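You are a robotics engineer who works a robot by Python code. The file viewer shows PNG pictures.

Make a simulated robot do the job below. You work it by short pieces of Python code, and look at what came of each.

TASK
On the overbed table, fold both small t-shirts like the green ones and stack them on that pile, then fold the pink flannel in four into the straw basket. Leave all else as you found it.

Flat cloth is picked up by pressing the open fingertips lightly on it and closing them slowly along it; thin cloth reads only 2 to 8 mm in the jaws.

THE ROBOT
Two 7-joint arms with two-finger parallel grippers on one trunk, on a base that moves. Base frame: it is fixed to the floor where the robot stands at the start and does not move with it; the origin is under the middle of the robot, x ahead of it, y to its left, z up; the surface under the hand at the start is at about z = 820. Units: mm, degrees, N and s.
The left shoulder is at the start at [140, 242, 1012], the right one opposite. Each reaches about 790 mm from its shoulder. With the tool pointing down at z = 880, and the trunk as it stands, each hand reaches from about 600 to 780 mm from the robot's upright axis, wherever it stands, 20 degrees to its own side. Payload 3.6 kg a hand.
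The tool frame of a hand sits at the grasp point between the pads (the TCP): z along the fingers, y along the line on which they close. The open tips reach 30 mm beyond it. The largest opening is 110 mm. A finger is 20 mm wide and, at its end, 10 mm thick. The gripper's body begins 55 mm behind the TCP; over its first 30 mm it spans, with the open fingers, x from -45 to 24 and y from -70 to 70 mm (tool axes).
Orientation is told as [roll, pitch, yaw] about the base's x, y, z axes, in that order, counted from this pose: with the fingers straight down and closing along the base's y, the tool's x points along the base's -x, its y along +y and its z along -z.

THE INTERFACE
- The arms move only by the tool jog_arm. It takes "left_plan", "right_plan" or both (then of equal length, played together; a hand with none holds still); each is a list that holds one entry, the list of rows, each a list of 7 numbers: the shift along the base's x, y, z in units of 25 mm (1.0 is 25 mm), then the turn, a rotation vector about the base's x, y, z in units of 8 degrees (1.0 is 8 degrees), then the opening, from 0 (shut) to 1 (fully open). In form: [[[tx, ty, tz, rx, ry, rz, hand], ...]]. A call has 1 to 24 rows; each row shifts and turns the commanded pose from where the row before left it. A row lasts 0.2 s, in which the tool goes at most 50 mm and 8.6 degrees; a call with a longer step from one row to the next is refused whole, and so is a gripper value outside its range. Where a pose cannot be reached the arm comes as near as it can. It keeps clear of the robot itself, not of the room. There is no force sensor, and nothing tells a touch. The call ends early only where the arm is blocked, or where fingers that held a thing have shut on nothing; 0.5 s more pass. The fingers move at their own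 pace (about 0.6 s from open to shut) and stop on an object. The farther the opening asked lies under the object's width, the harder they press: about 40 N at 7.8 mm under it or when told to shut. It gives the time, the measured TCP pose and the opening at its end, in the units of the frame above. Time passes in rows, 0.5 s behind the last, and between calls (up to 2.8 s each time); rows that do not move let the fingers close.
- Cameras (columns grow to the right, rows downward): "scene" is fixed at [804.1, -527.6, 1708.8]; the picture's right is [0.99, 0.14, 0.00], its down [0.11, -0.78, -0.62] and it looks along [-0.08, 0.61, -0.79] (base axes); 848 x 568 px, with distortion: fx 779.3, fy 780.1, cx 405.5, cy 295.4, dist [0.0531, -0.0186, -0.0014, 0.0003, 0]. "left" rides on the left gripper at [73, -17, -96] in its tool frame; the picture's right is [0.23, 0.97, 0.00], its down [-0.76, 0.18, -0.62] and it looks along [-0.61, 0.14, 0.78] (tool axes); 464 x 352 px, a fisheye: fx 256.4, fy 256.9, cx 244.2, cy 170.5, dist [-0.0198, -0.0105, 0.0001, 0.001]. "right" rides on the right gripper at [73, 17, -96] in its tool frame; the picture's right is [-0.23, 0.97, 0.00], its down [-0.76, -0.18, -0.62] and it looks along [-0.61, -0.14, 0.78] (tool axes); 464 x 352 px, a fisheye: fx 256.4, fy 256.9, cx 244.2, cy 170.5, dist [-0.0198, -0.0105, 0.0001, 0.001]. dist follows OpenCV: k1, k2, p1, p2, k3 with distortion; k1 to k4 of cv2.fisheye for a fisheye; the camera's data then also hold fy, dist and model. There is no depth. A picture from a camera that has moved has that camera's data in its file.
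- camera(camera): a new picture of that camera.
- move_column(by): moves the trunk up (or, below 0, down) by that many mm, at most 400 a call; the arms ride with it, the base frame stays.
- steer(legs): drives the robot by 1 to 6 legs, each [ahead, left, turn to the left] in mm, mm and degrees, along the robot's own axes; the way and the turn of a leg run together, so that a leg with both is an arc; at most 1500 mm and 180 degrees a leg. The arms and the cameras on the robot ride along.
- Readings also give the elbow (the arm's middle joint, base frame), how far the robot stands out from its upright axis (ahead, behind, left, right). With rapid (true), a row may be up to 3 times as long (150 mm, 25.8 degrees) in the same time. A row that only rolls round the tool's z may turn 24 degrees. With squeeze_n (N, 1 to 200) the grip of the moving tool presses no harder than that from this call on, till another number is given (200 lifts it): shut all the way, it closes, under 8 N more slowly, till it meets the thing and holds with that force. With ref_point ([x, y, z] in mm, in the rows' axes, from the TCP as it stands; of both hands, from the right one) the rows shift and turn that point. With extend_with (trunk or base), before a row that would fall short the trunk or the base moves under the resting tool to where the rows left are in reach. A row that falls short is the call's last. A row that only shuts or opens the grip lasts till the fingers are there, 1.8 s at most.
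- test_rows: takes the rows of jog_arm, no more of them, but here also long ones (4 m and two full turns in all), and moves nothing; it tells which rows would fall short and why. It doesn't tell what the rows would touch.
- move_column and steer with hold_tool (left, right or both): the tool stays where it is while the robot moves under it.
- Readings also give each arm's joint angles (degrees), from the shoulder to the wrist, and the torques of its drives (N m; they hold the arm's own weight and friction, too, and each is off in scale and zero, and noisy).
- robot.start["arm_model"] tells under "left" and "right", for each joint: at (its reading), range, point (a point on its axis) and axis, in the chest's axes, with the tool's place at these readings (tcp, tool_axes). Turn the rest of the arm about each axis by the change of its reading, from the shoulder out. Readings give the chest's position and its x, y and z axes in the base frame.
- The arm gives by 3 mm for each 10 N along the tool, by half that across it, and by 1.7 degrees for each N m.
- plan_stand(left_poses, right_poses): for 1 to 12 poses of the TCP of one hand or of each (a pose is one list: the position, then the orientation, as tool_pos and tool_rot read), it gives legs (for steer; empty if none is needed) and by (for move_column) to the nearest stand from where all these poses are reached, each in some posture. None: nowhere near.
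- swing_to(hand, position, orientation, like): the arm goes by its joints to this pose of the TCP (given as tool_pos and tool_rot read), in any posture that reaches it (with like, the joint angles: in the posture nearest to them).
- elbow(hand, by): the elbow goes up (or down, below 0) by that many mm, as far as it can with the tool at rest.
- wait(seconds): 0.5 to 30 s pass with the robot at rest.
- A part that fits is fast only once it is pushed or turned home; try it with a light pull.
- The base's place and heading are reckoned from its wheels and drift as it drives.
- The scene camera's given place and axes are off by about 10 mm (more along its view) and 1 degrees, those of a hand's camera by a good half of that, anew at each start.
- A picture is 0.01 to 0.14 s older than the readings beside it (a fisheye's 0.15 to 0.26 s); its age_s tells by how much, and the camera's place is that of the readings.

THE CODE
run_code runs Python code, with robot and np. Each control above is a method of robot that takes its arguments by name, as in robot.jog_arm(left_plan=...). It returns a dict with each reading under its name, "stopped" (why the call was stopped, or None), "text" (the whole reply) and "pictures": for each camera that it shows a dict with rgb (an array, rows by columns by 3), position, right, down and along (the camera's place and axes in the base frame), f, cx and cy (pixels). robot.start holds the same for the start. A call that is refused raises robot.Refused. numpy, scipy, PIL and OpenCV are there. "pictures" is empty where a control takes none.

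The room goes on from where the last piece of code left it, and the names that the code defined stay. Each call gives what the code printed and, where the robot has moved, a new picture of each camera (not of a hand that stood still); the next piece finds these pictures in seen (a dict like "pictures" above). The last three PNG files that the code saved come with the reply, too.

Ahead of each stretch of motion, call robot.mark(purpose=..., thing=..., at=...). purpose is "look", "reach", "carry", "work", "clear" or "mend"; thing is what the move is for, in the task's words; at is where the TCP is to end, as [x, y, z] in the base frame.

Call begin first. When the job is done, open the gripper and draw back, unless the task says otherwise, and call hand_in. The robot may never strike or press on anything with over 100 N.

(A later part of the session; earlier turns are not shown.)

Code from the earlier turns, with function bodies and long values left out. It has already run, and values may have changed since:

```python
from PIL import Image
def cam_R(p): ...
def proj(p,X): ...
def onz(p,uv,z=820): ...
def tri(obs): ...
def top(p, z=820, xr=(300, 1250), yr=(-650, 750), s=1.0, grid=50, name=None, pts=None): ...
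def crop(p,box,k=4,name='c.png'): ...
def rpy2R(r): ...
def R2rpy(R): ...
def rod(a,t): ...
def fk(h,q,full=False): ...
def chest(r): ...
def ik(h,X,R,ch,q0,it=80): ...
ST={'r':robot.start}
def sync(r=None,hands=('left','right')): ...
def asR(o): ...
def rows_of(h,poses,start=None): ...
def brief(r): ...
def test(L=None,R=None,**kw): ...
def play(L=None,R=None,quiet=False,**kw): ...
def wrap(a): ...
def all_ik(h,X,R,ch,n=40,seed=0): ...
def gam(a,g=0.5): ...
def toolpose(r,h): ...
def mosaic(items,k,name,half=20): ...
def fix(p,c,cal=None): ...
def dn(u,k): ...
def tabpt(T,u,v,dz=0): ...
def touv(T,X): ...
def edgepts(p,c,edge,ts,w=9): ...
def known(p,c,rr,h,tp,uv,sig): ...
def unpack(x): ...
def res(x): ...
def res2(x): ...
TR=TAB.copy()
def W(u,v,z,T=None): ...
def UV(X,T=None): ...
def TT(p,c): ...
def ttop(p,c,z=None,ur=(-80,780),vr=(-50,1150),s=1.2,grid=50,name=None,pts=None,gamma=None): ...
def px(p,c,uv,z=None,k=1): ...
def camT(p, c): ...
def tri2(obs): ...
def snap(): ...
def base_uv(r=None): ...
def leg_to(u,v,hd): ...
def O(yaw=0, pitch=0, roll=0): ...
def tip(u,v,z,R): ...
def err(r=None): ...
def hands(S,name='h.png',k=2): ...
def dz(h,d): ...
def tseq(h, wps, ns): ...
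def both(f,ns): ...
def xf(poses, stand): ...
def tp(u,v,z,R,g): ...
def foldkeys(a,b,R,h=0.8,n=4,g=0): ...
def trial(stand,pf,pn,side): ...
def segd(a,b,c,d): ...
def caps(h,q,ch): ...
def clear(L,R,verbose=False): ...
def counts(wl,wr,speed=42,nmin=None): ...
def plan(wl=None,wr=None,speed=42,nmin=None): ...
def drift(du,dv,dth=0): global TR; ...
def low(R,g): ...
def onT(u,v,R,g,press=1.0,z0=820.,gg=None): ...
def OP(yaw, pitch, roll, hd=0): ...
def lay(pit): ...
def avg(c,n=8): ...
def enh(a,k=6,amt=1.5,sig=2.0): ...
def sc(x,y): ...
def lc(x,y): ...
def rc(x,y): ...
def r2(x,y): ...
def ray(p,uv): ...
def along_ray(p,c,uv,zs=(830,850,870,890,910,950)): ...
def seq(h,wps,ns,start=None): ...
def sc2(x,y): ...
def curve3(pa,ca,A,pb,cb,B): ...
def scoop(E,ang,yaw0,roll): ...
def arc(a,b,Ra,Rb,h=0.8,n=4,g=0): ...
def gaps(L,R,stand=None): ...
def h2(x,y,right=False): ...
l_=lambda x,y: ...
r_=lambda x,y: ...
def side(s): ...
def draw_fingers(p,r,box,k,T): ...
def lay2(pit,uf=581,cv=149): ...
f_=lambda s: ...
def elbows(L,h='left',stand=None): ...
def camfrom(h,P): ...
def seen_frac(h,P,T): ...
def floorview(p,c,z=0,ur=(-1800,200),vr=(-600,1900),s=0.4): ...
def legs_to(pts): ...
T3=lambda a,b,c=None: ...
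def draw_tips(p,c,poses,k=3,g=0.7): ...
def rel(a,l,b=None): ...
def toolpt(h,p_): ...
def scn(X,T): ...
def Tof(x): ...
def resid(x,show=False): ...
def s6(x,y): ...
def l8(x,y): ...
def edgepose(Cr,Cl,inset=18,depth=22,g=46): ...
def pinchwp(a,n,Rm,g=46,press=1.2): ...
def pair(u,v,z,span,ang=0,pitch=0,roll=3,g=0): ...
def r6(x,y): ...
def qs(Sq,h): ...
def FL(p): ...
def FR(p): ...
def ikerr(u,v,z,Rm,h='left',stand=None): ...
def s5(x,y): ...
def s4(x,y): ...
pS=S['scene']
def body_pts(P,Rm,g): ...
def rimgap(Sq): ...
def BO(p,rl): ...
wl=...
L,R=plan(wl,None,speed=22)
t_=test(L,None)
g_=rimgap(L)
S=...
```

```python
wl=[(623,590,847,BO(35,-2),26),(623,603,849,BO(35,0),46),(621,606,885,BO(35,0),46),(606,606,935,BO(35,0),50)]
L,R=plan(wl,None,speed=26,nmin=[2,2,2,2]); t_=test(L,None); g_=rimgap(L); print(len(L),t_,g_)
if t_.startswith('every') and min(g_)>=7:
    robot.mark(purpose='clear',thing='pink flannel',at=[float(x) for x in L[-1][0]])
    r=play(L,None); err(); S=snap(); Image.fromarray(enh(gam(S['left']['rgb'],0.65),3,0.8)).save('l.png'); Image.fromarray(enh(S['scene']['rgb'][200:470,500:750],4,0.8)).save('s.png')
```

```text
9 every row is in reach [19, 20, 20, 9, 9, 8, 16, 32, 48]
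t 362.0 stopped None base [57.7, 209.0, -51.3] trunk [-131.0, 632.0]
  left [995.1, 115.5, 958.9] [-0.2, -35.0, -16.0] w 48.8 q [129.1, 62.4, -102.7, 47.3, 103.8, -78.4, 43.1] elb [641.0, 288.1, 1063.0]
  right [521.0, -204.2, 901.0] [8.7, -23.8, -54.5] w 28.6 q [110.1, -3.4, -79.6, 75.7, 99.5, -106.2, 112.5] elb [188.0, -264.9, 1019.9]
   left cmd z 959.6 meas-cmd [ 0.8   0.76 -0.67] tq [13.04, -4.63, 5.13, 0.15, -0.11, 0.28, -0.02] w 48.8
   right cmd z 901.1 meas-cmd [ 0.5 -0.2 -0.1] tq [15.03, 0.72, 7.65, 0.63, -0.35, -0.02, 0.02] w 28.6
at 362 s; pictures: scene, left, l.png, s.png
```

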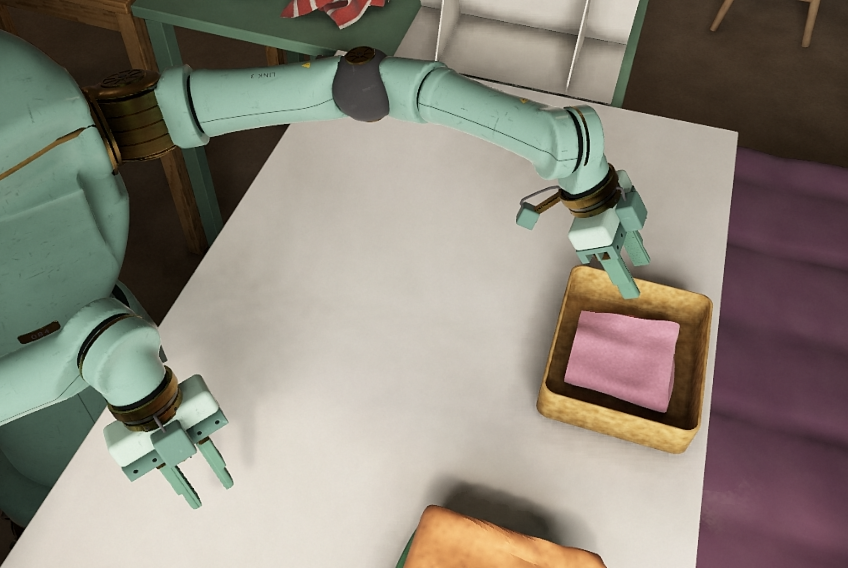

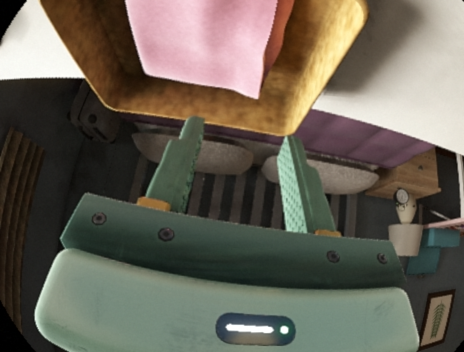

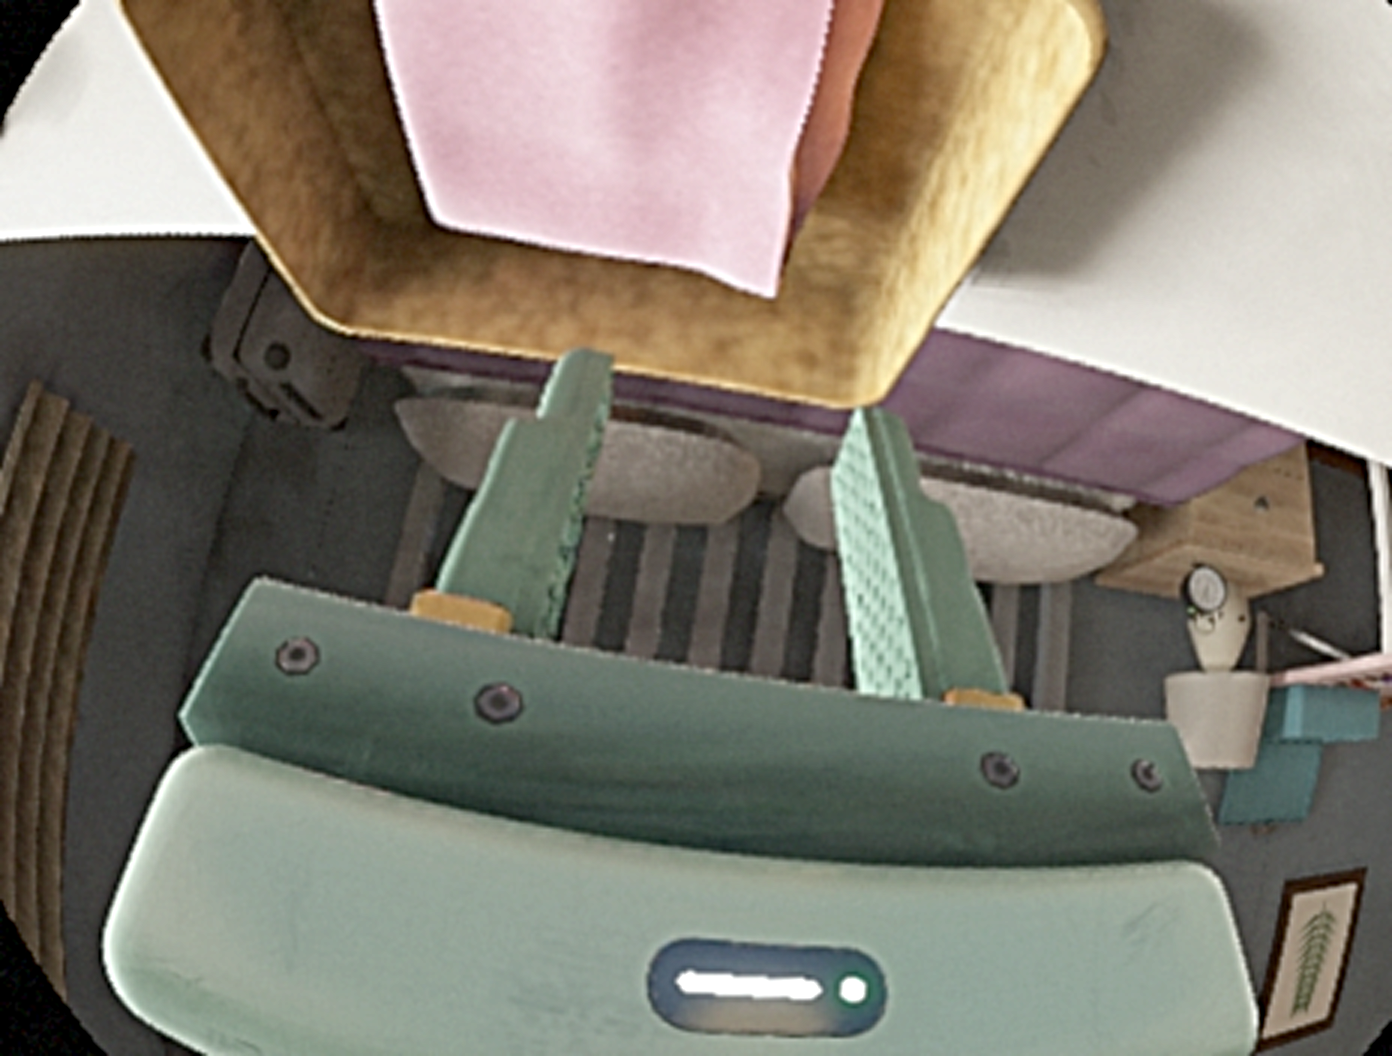

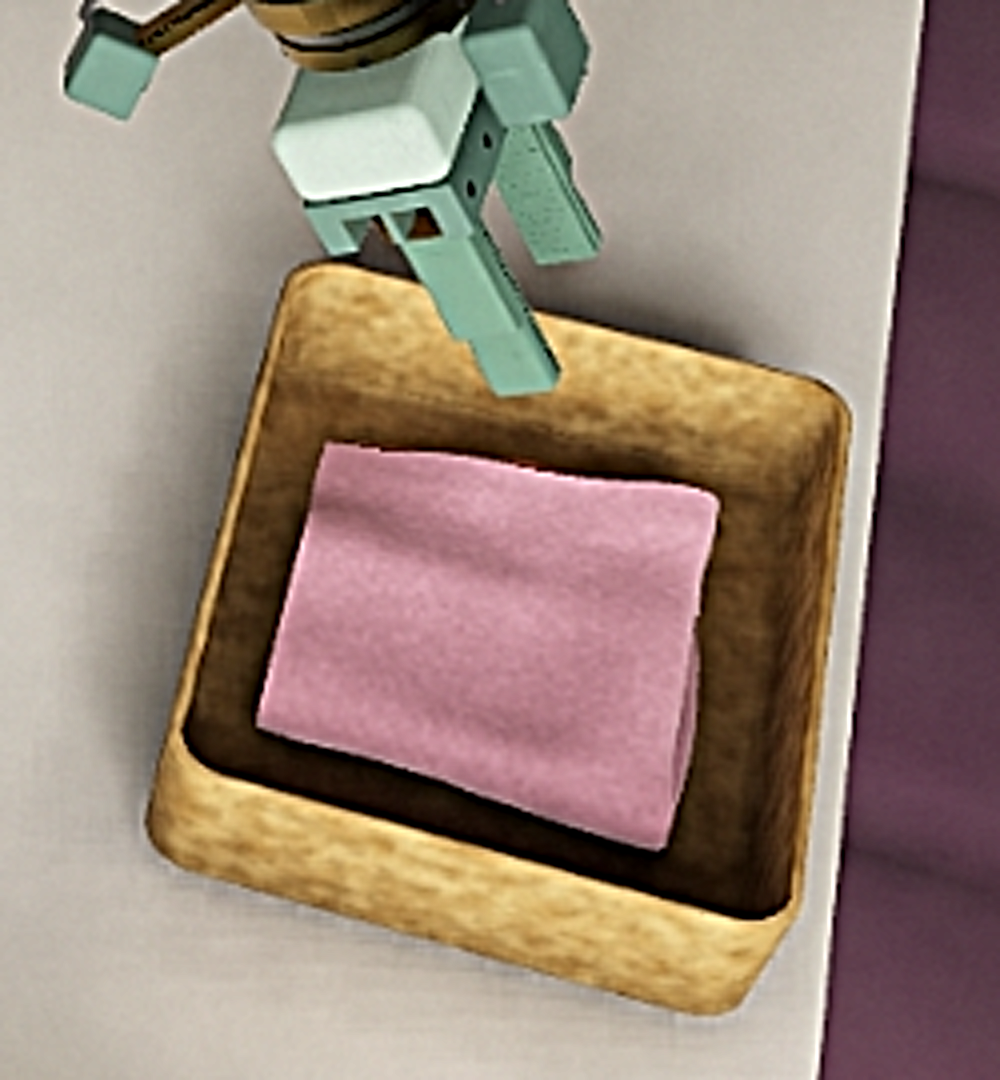

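```python
wl=[(540,590,985,OP(0,34,0,-14),62),(330,480,1030,OP(0,30,0,-45),80)]
wr=[(194,194,915,OP(0,26,7,-34),45),(172,184,1000,OP(0,33,5,-16),80)]
L,R=plan(wl,wr,speed=38); t_=test(L,R); g_=gaps(L,R); print(len(L),t_,g_[0],rimgap(L))
if t_.startswith('every') and min(g_[0])>40:
    robot.mark(purpose='clear',thing='straw basket',at=[float(x) for x in L[-1][0]])
    r=play(L,R); S=snap(); pL=avg('left',5); pR=avg('right',5)
    Image.fromarray(enh(gam(pL['rgb'],0.75),3,0.8)).save('l.png'); Image.fromarray(enh(gam(pR['rgb'],0.75),3,0.8)).save('r.png')
```

```text
10 every row is in reach [306, 307, 307, 308, 299, 277, 255, 235, 215, 196] [65, 82, 98, 105, 117, 133, 152, 173, 194, 216]
t 364.6 stopped None base [57.7, 209.0, -51.3] trunk [-131.0, 632.0]
  left [707.3, 53.7, 1055.6] [-0.3, -30.1, -56.0] w 80.7 q [150.9, 78.0, -96.7, 108.9, 132.5, -112.3, 63.5] elb [613.9, 380.1, 1069.9]
  right [487.0, -213.2, 1025.2] [5.9, -32.5, -30.8] w 79.6 q [118.3, 5.2, -68.8, 85.6, 107.6, -110.2, 91.7] elb [150.1, -294.0, 1068.1]
at 365 s; pictures: scene, right, left, l.png, r.png
```

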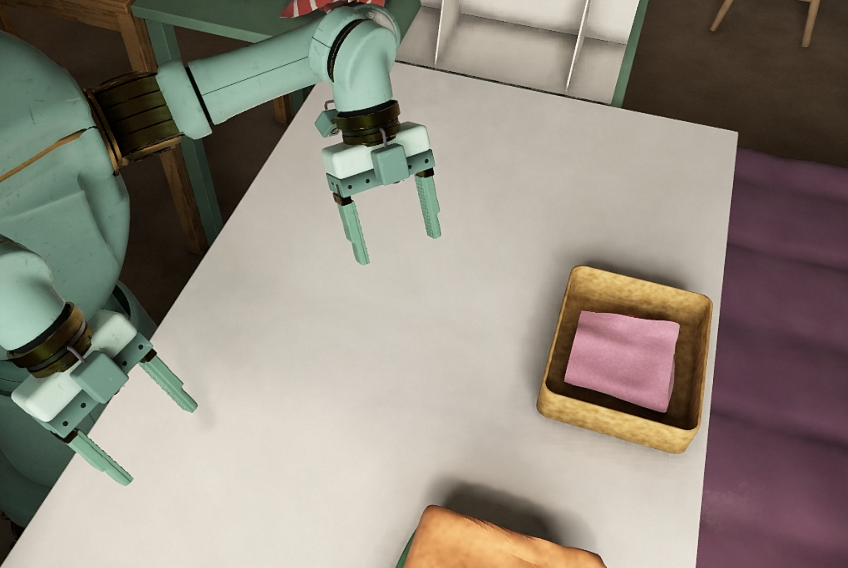

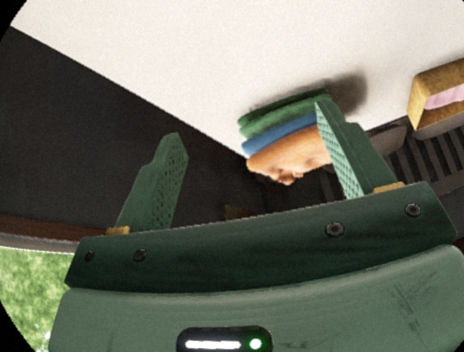

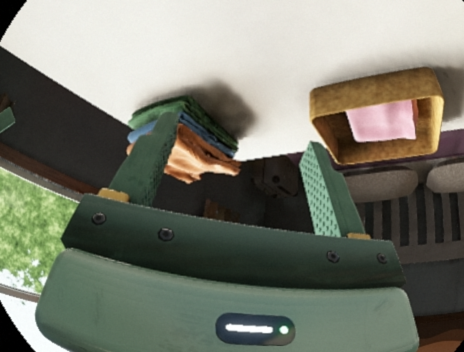

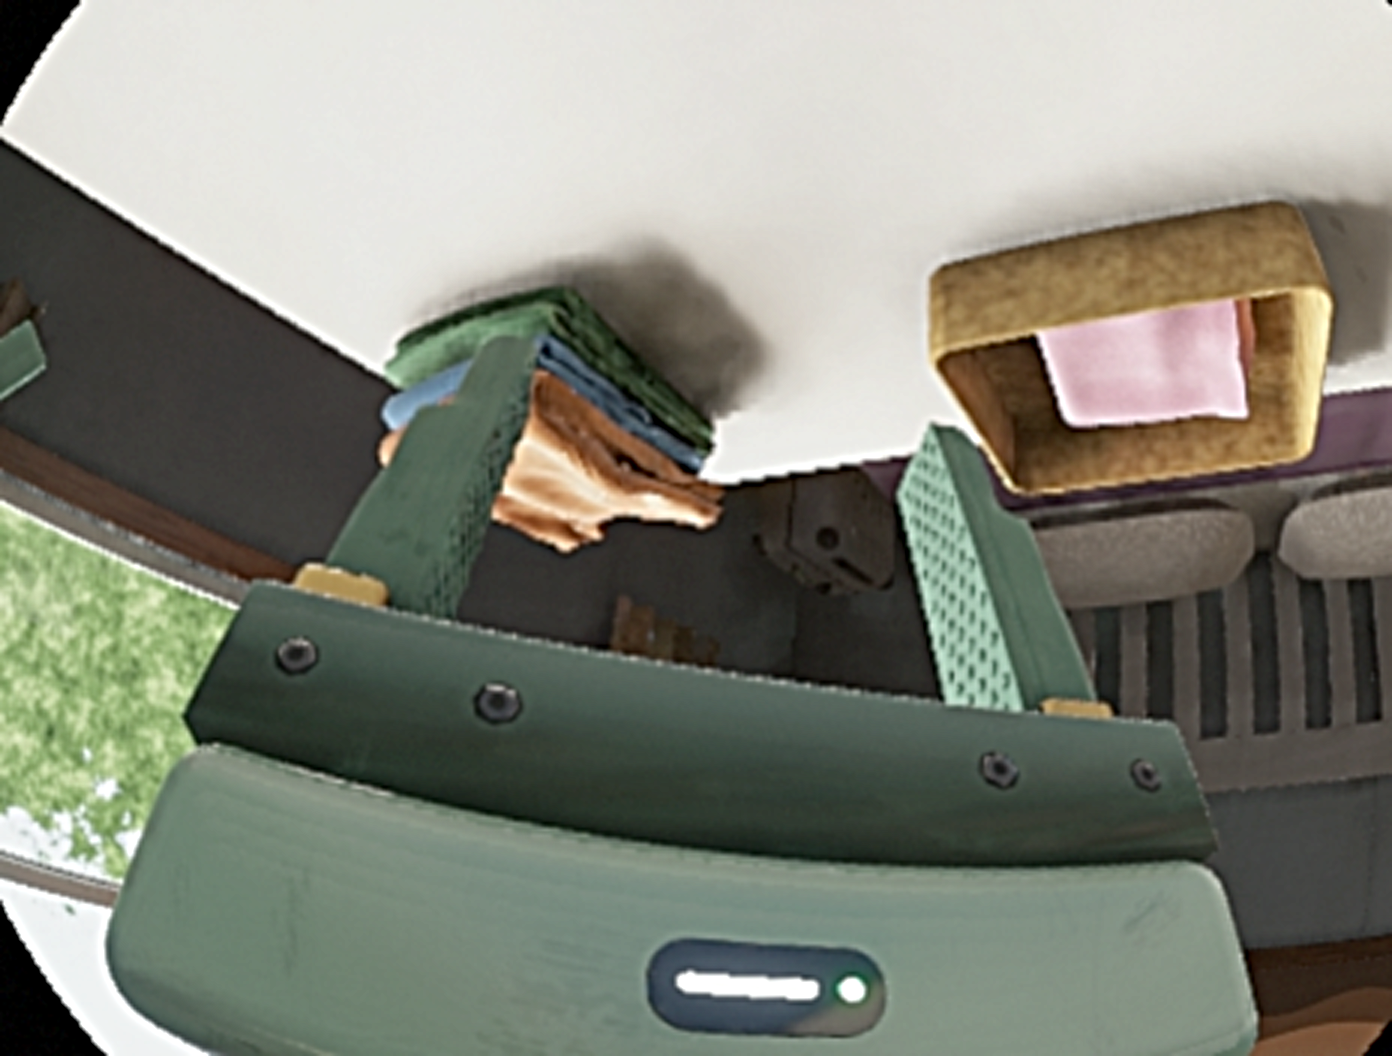

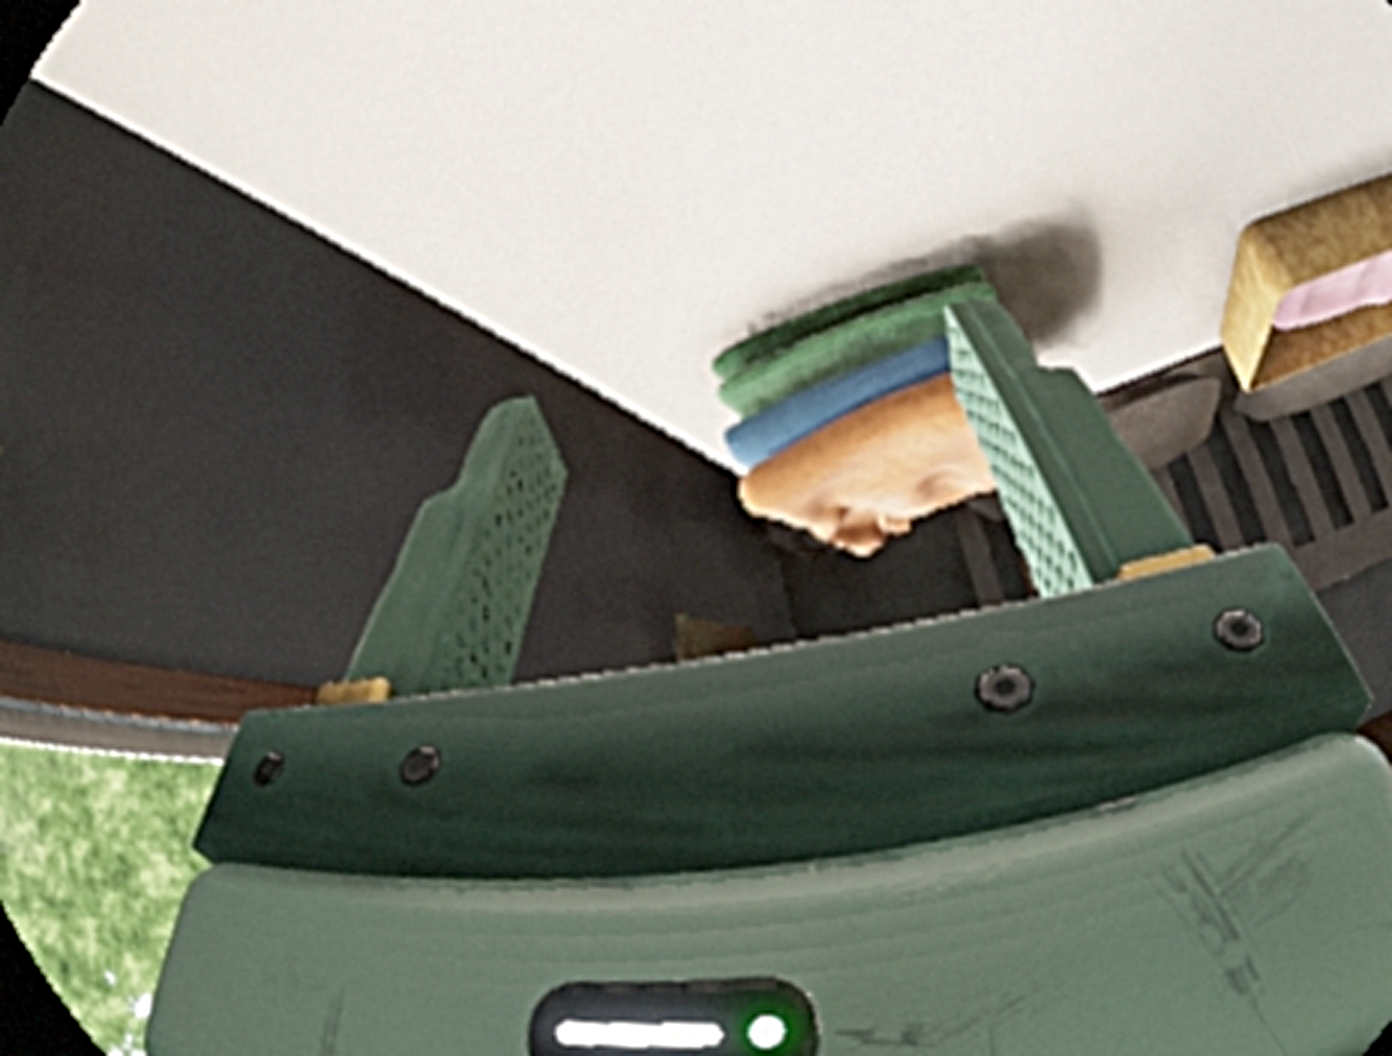

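```python
pS=avg('scene',5)
print('flannel corners',px(pS,'scene',[(581,310.5),(679.5,323.5),(666.5,411.5),(564.5,381)],838).tolist())
print('basket rim',px(pS,'scene',[(572,267),(714,297),(700,432),(544,390)],877).tolist())
a=enh(gam(pL['rgb'][80:200,115:255],0.75),6,1.0)[::-1,::-1]; b=enh(gam(pR['rgb'][75:195,225:365],0.75),6,1.0)[::-1,::-1]
Image.fromarray(np.hstack([a,b])).save('l.png')
Image.fromarray(enh(pS['rgb'][240:568,380:740],3,0.8)).save('s.png')
```

```text
flannel corners [[557.1, 611.9], [689.4, 632.5], [687.8, 486.6], [556.9, 490.4]]
basket rim [[529.9, 651.9], [720.9, 659.7], [720.6, 445.1], [533.5, 443.2]]
at 365 s; pictures: l.png, s.png
```

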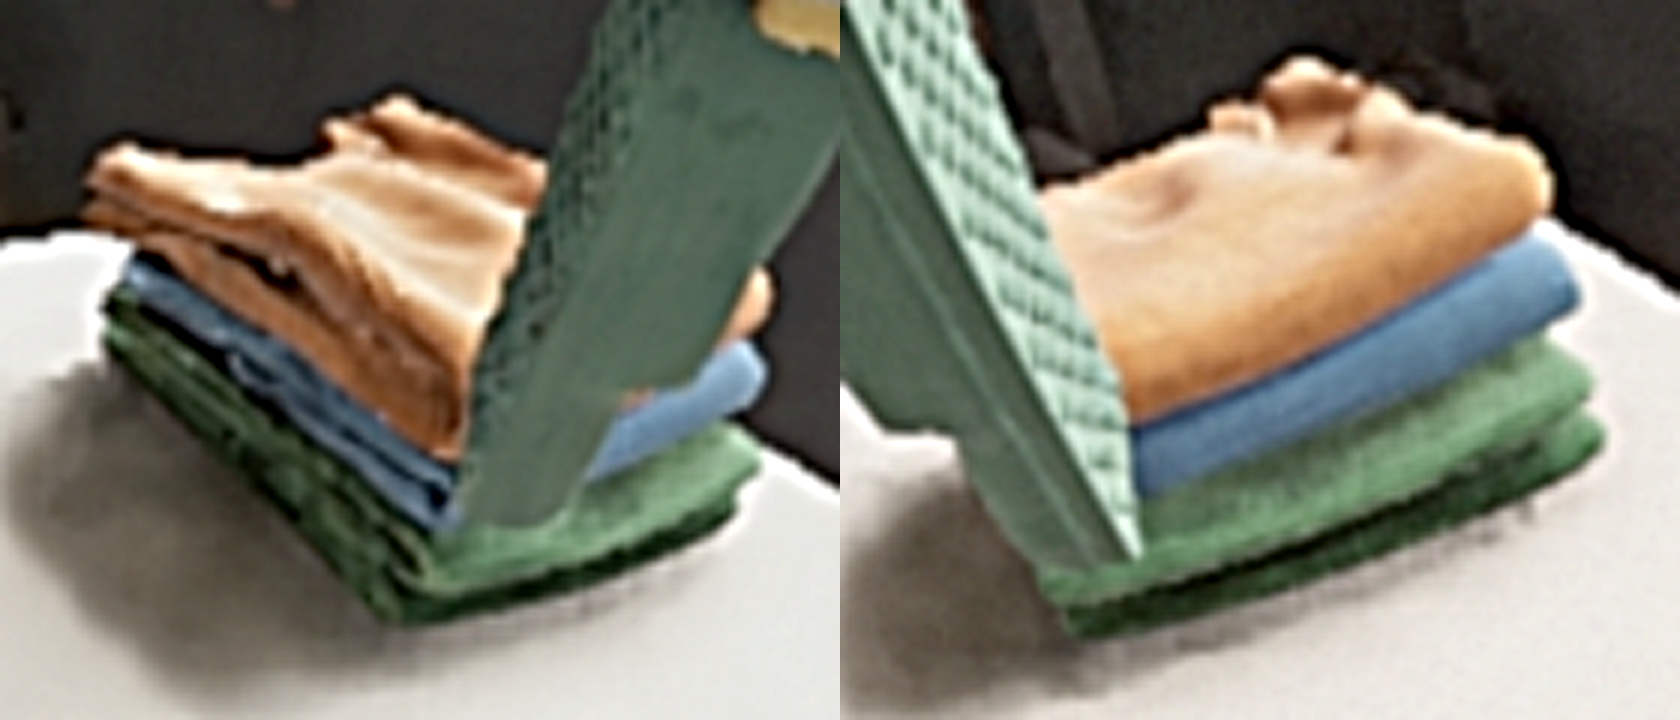

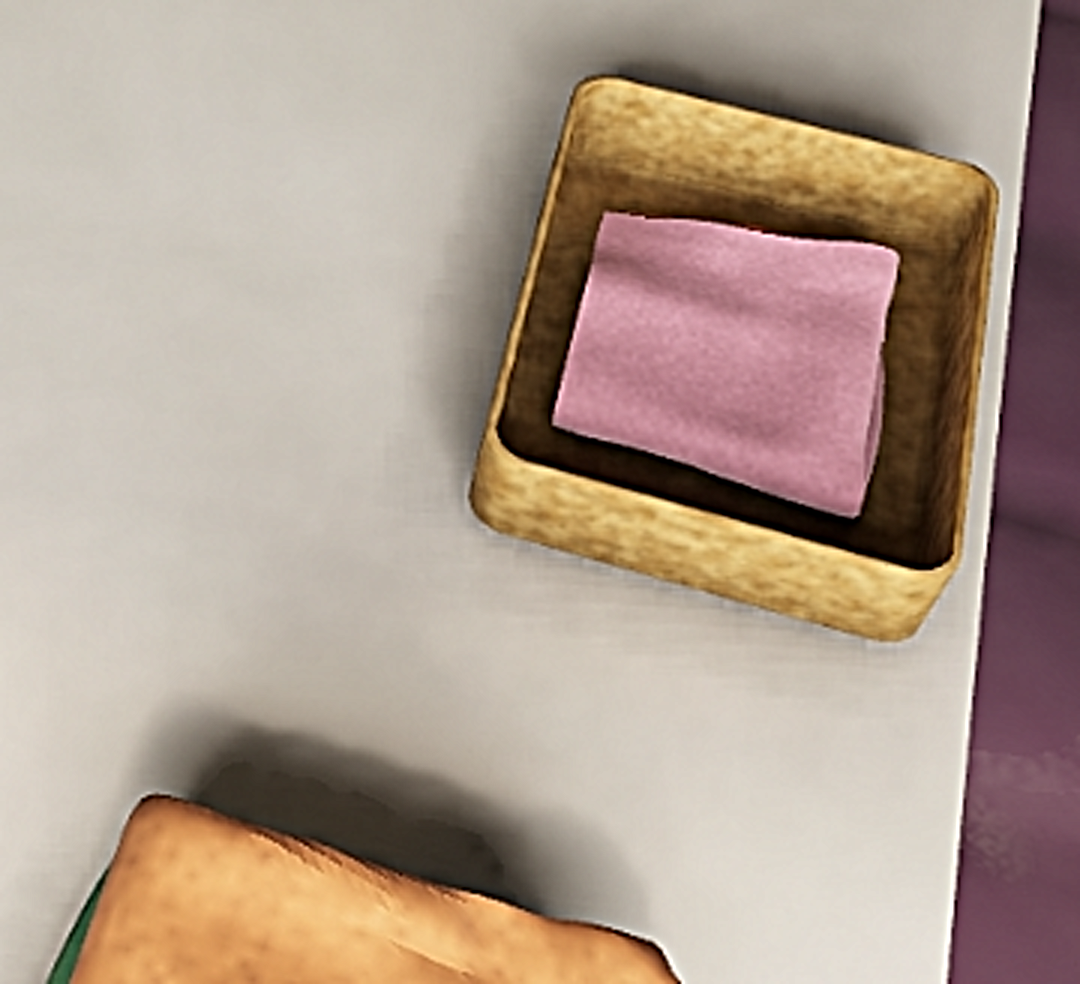

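Request:
hand_in()

```text
Handed in.
```

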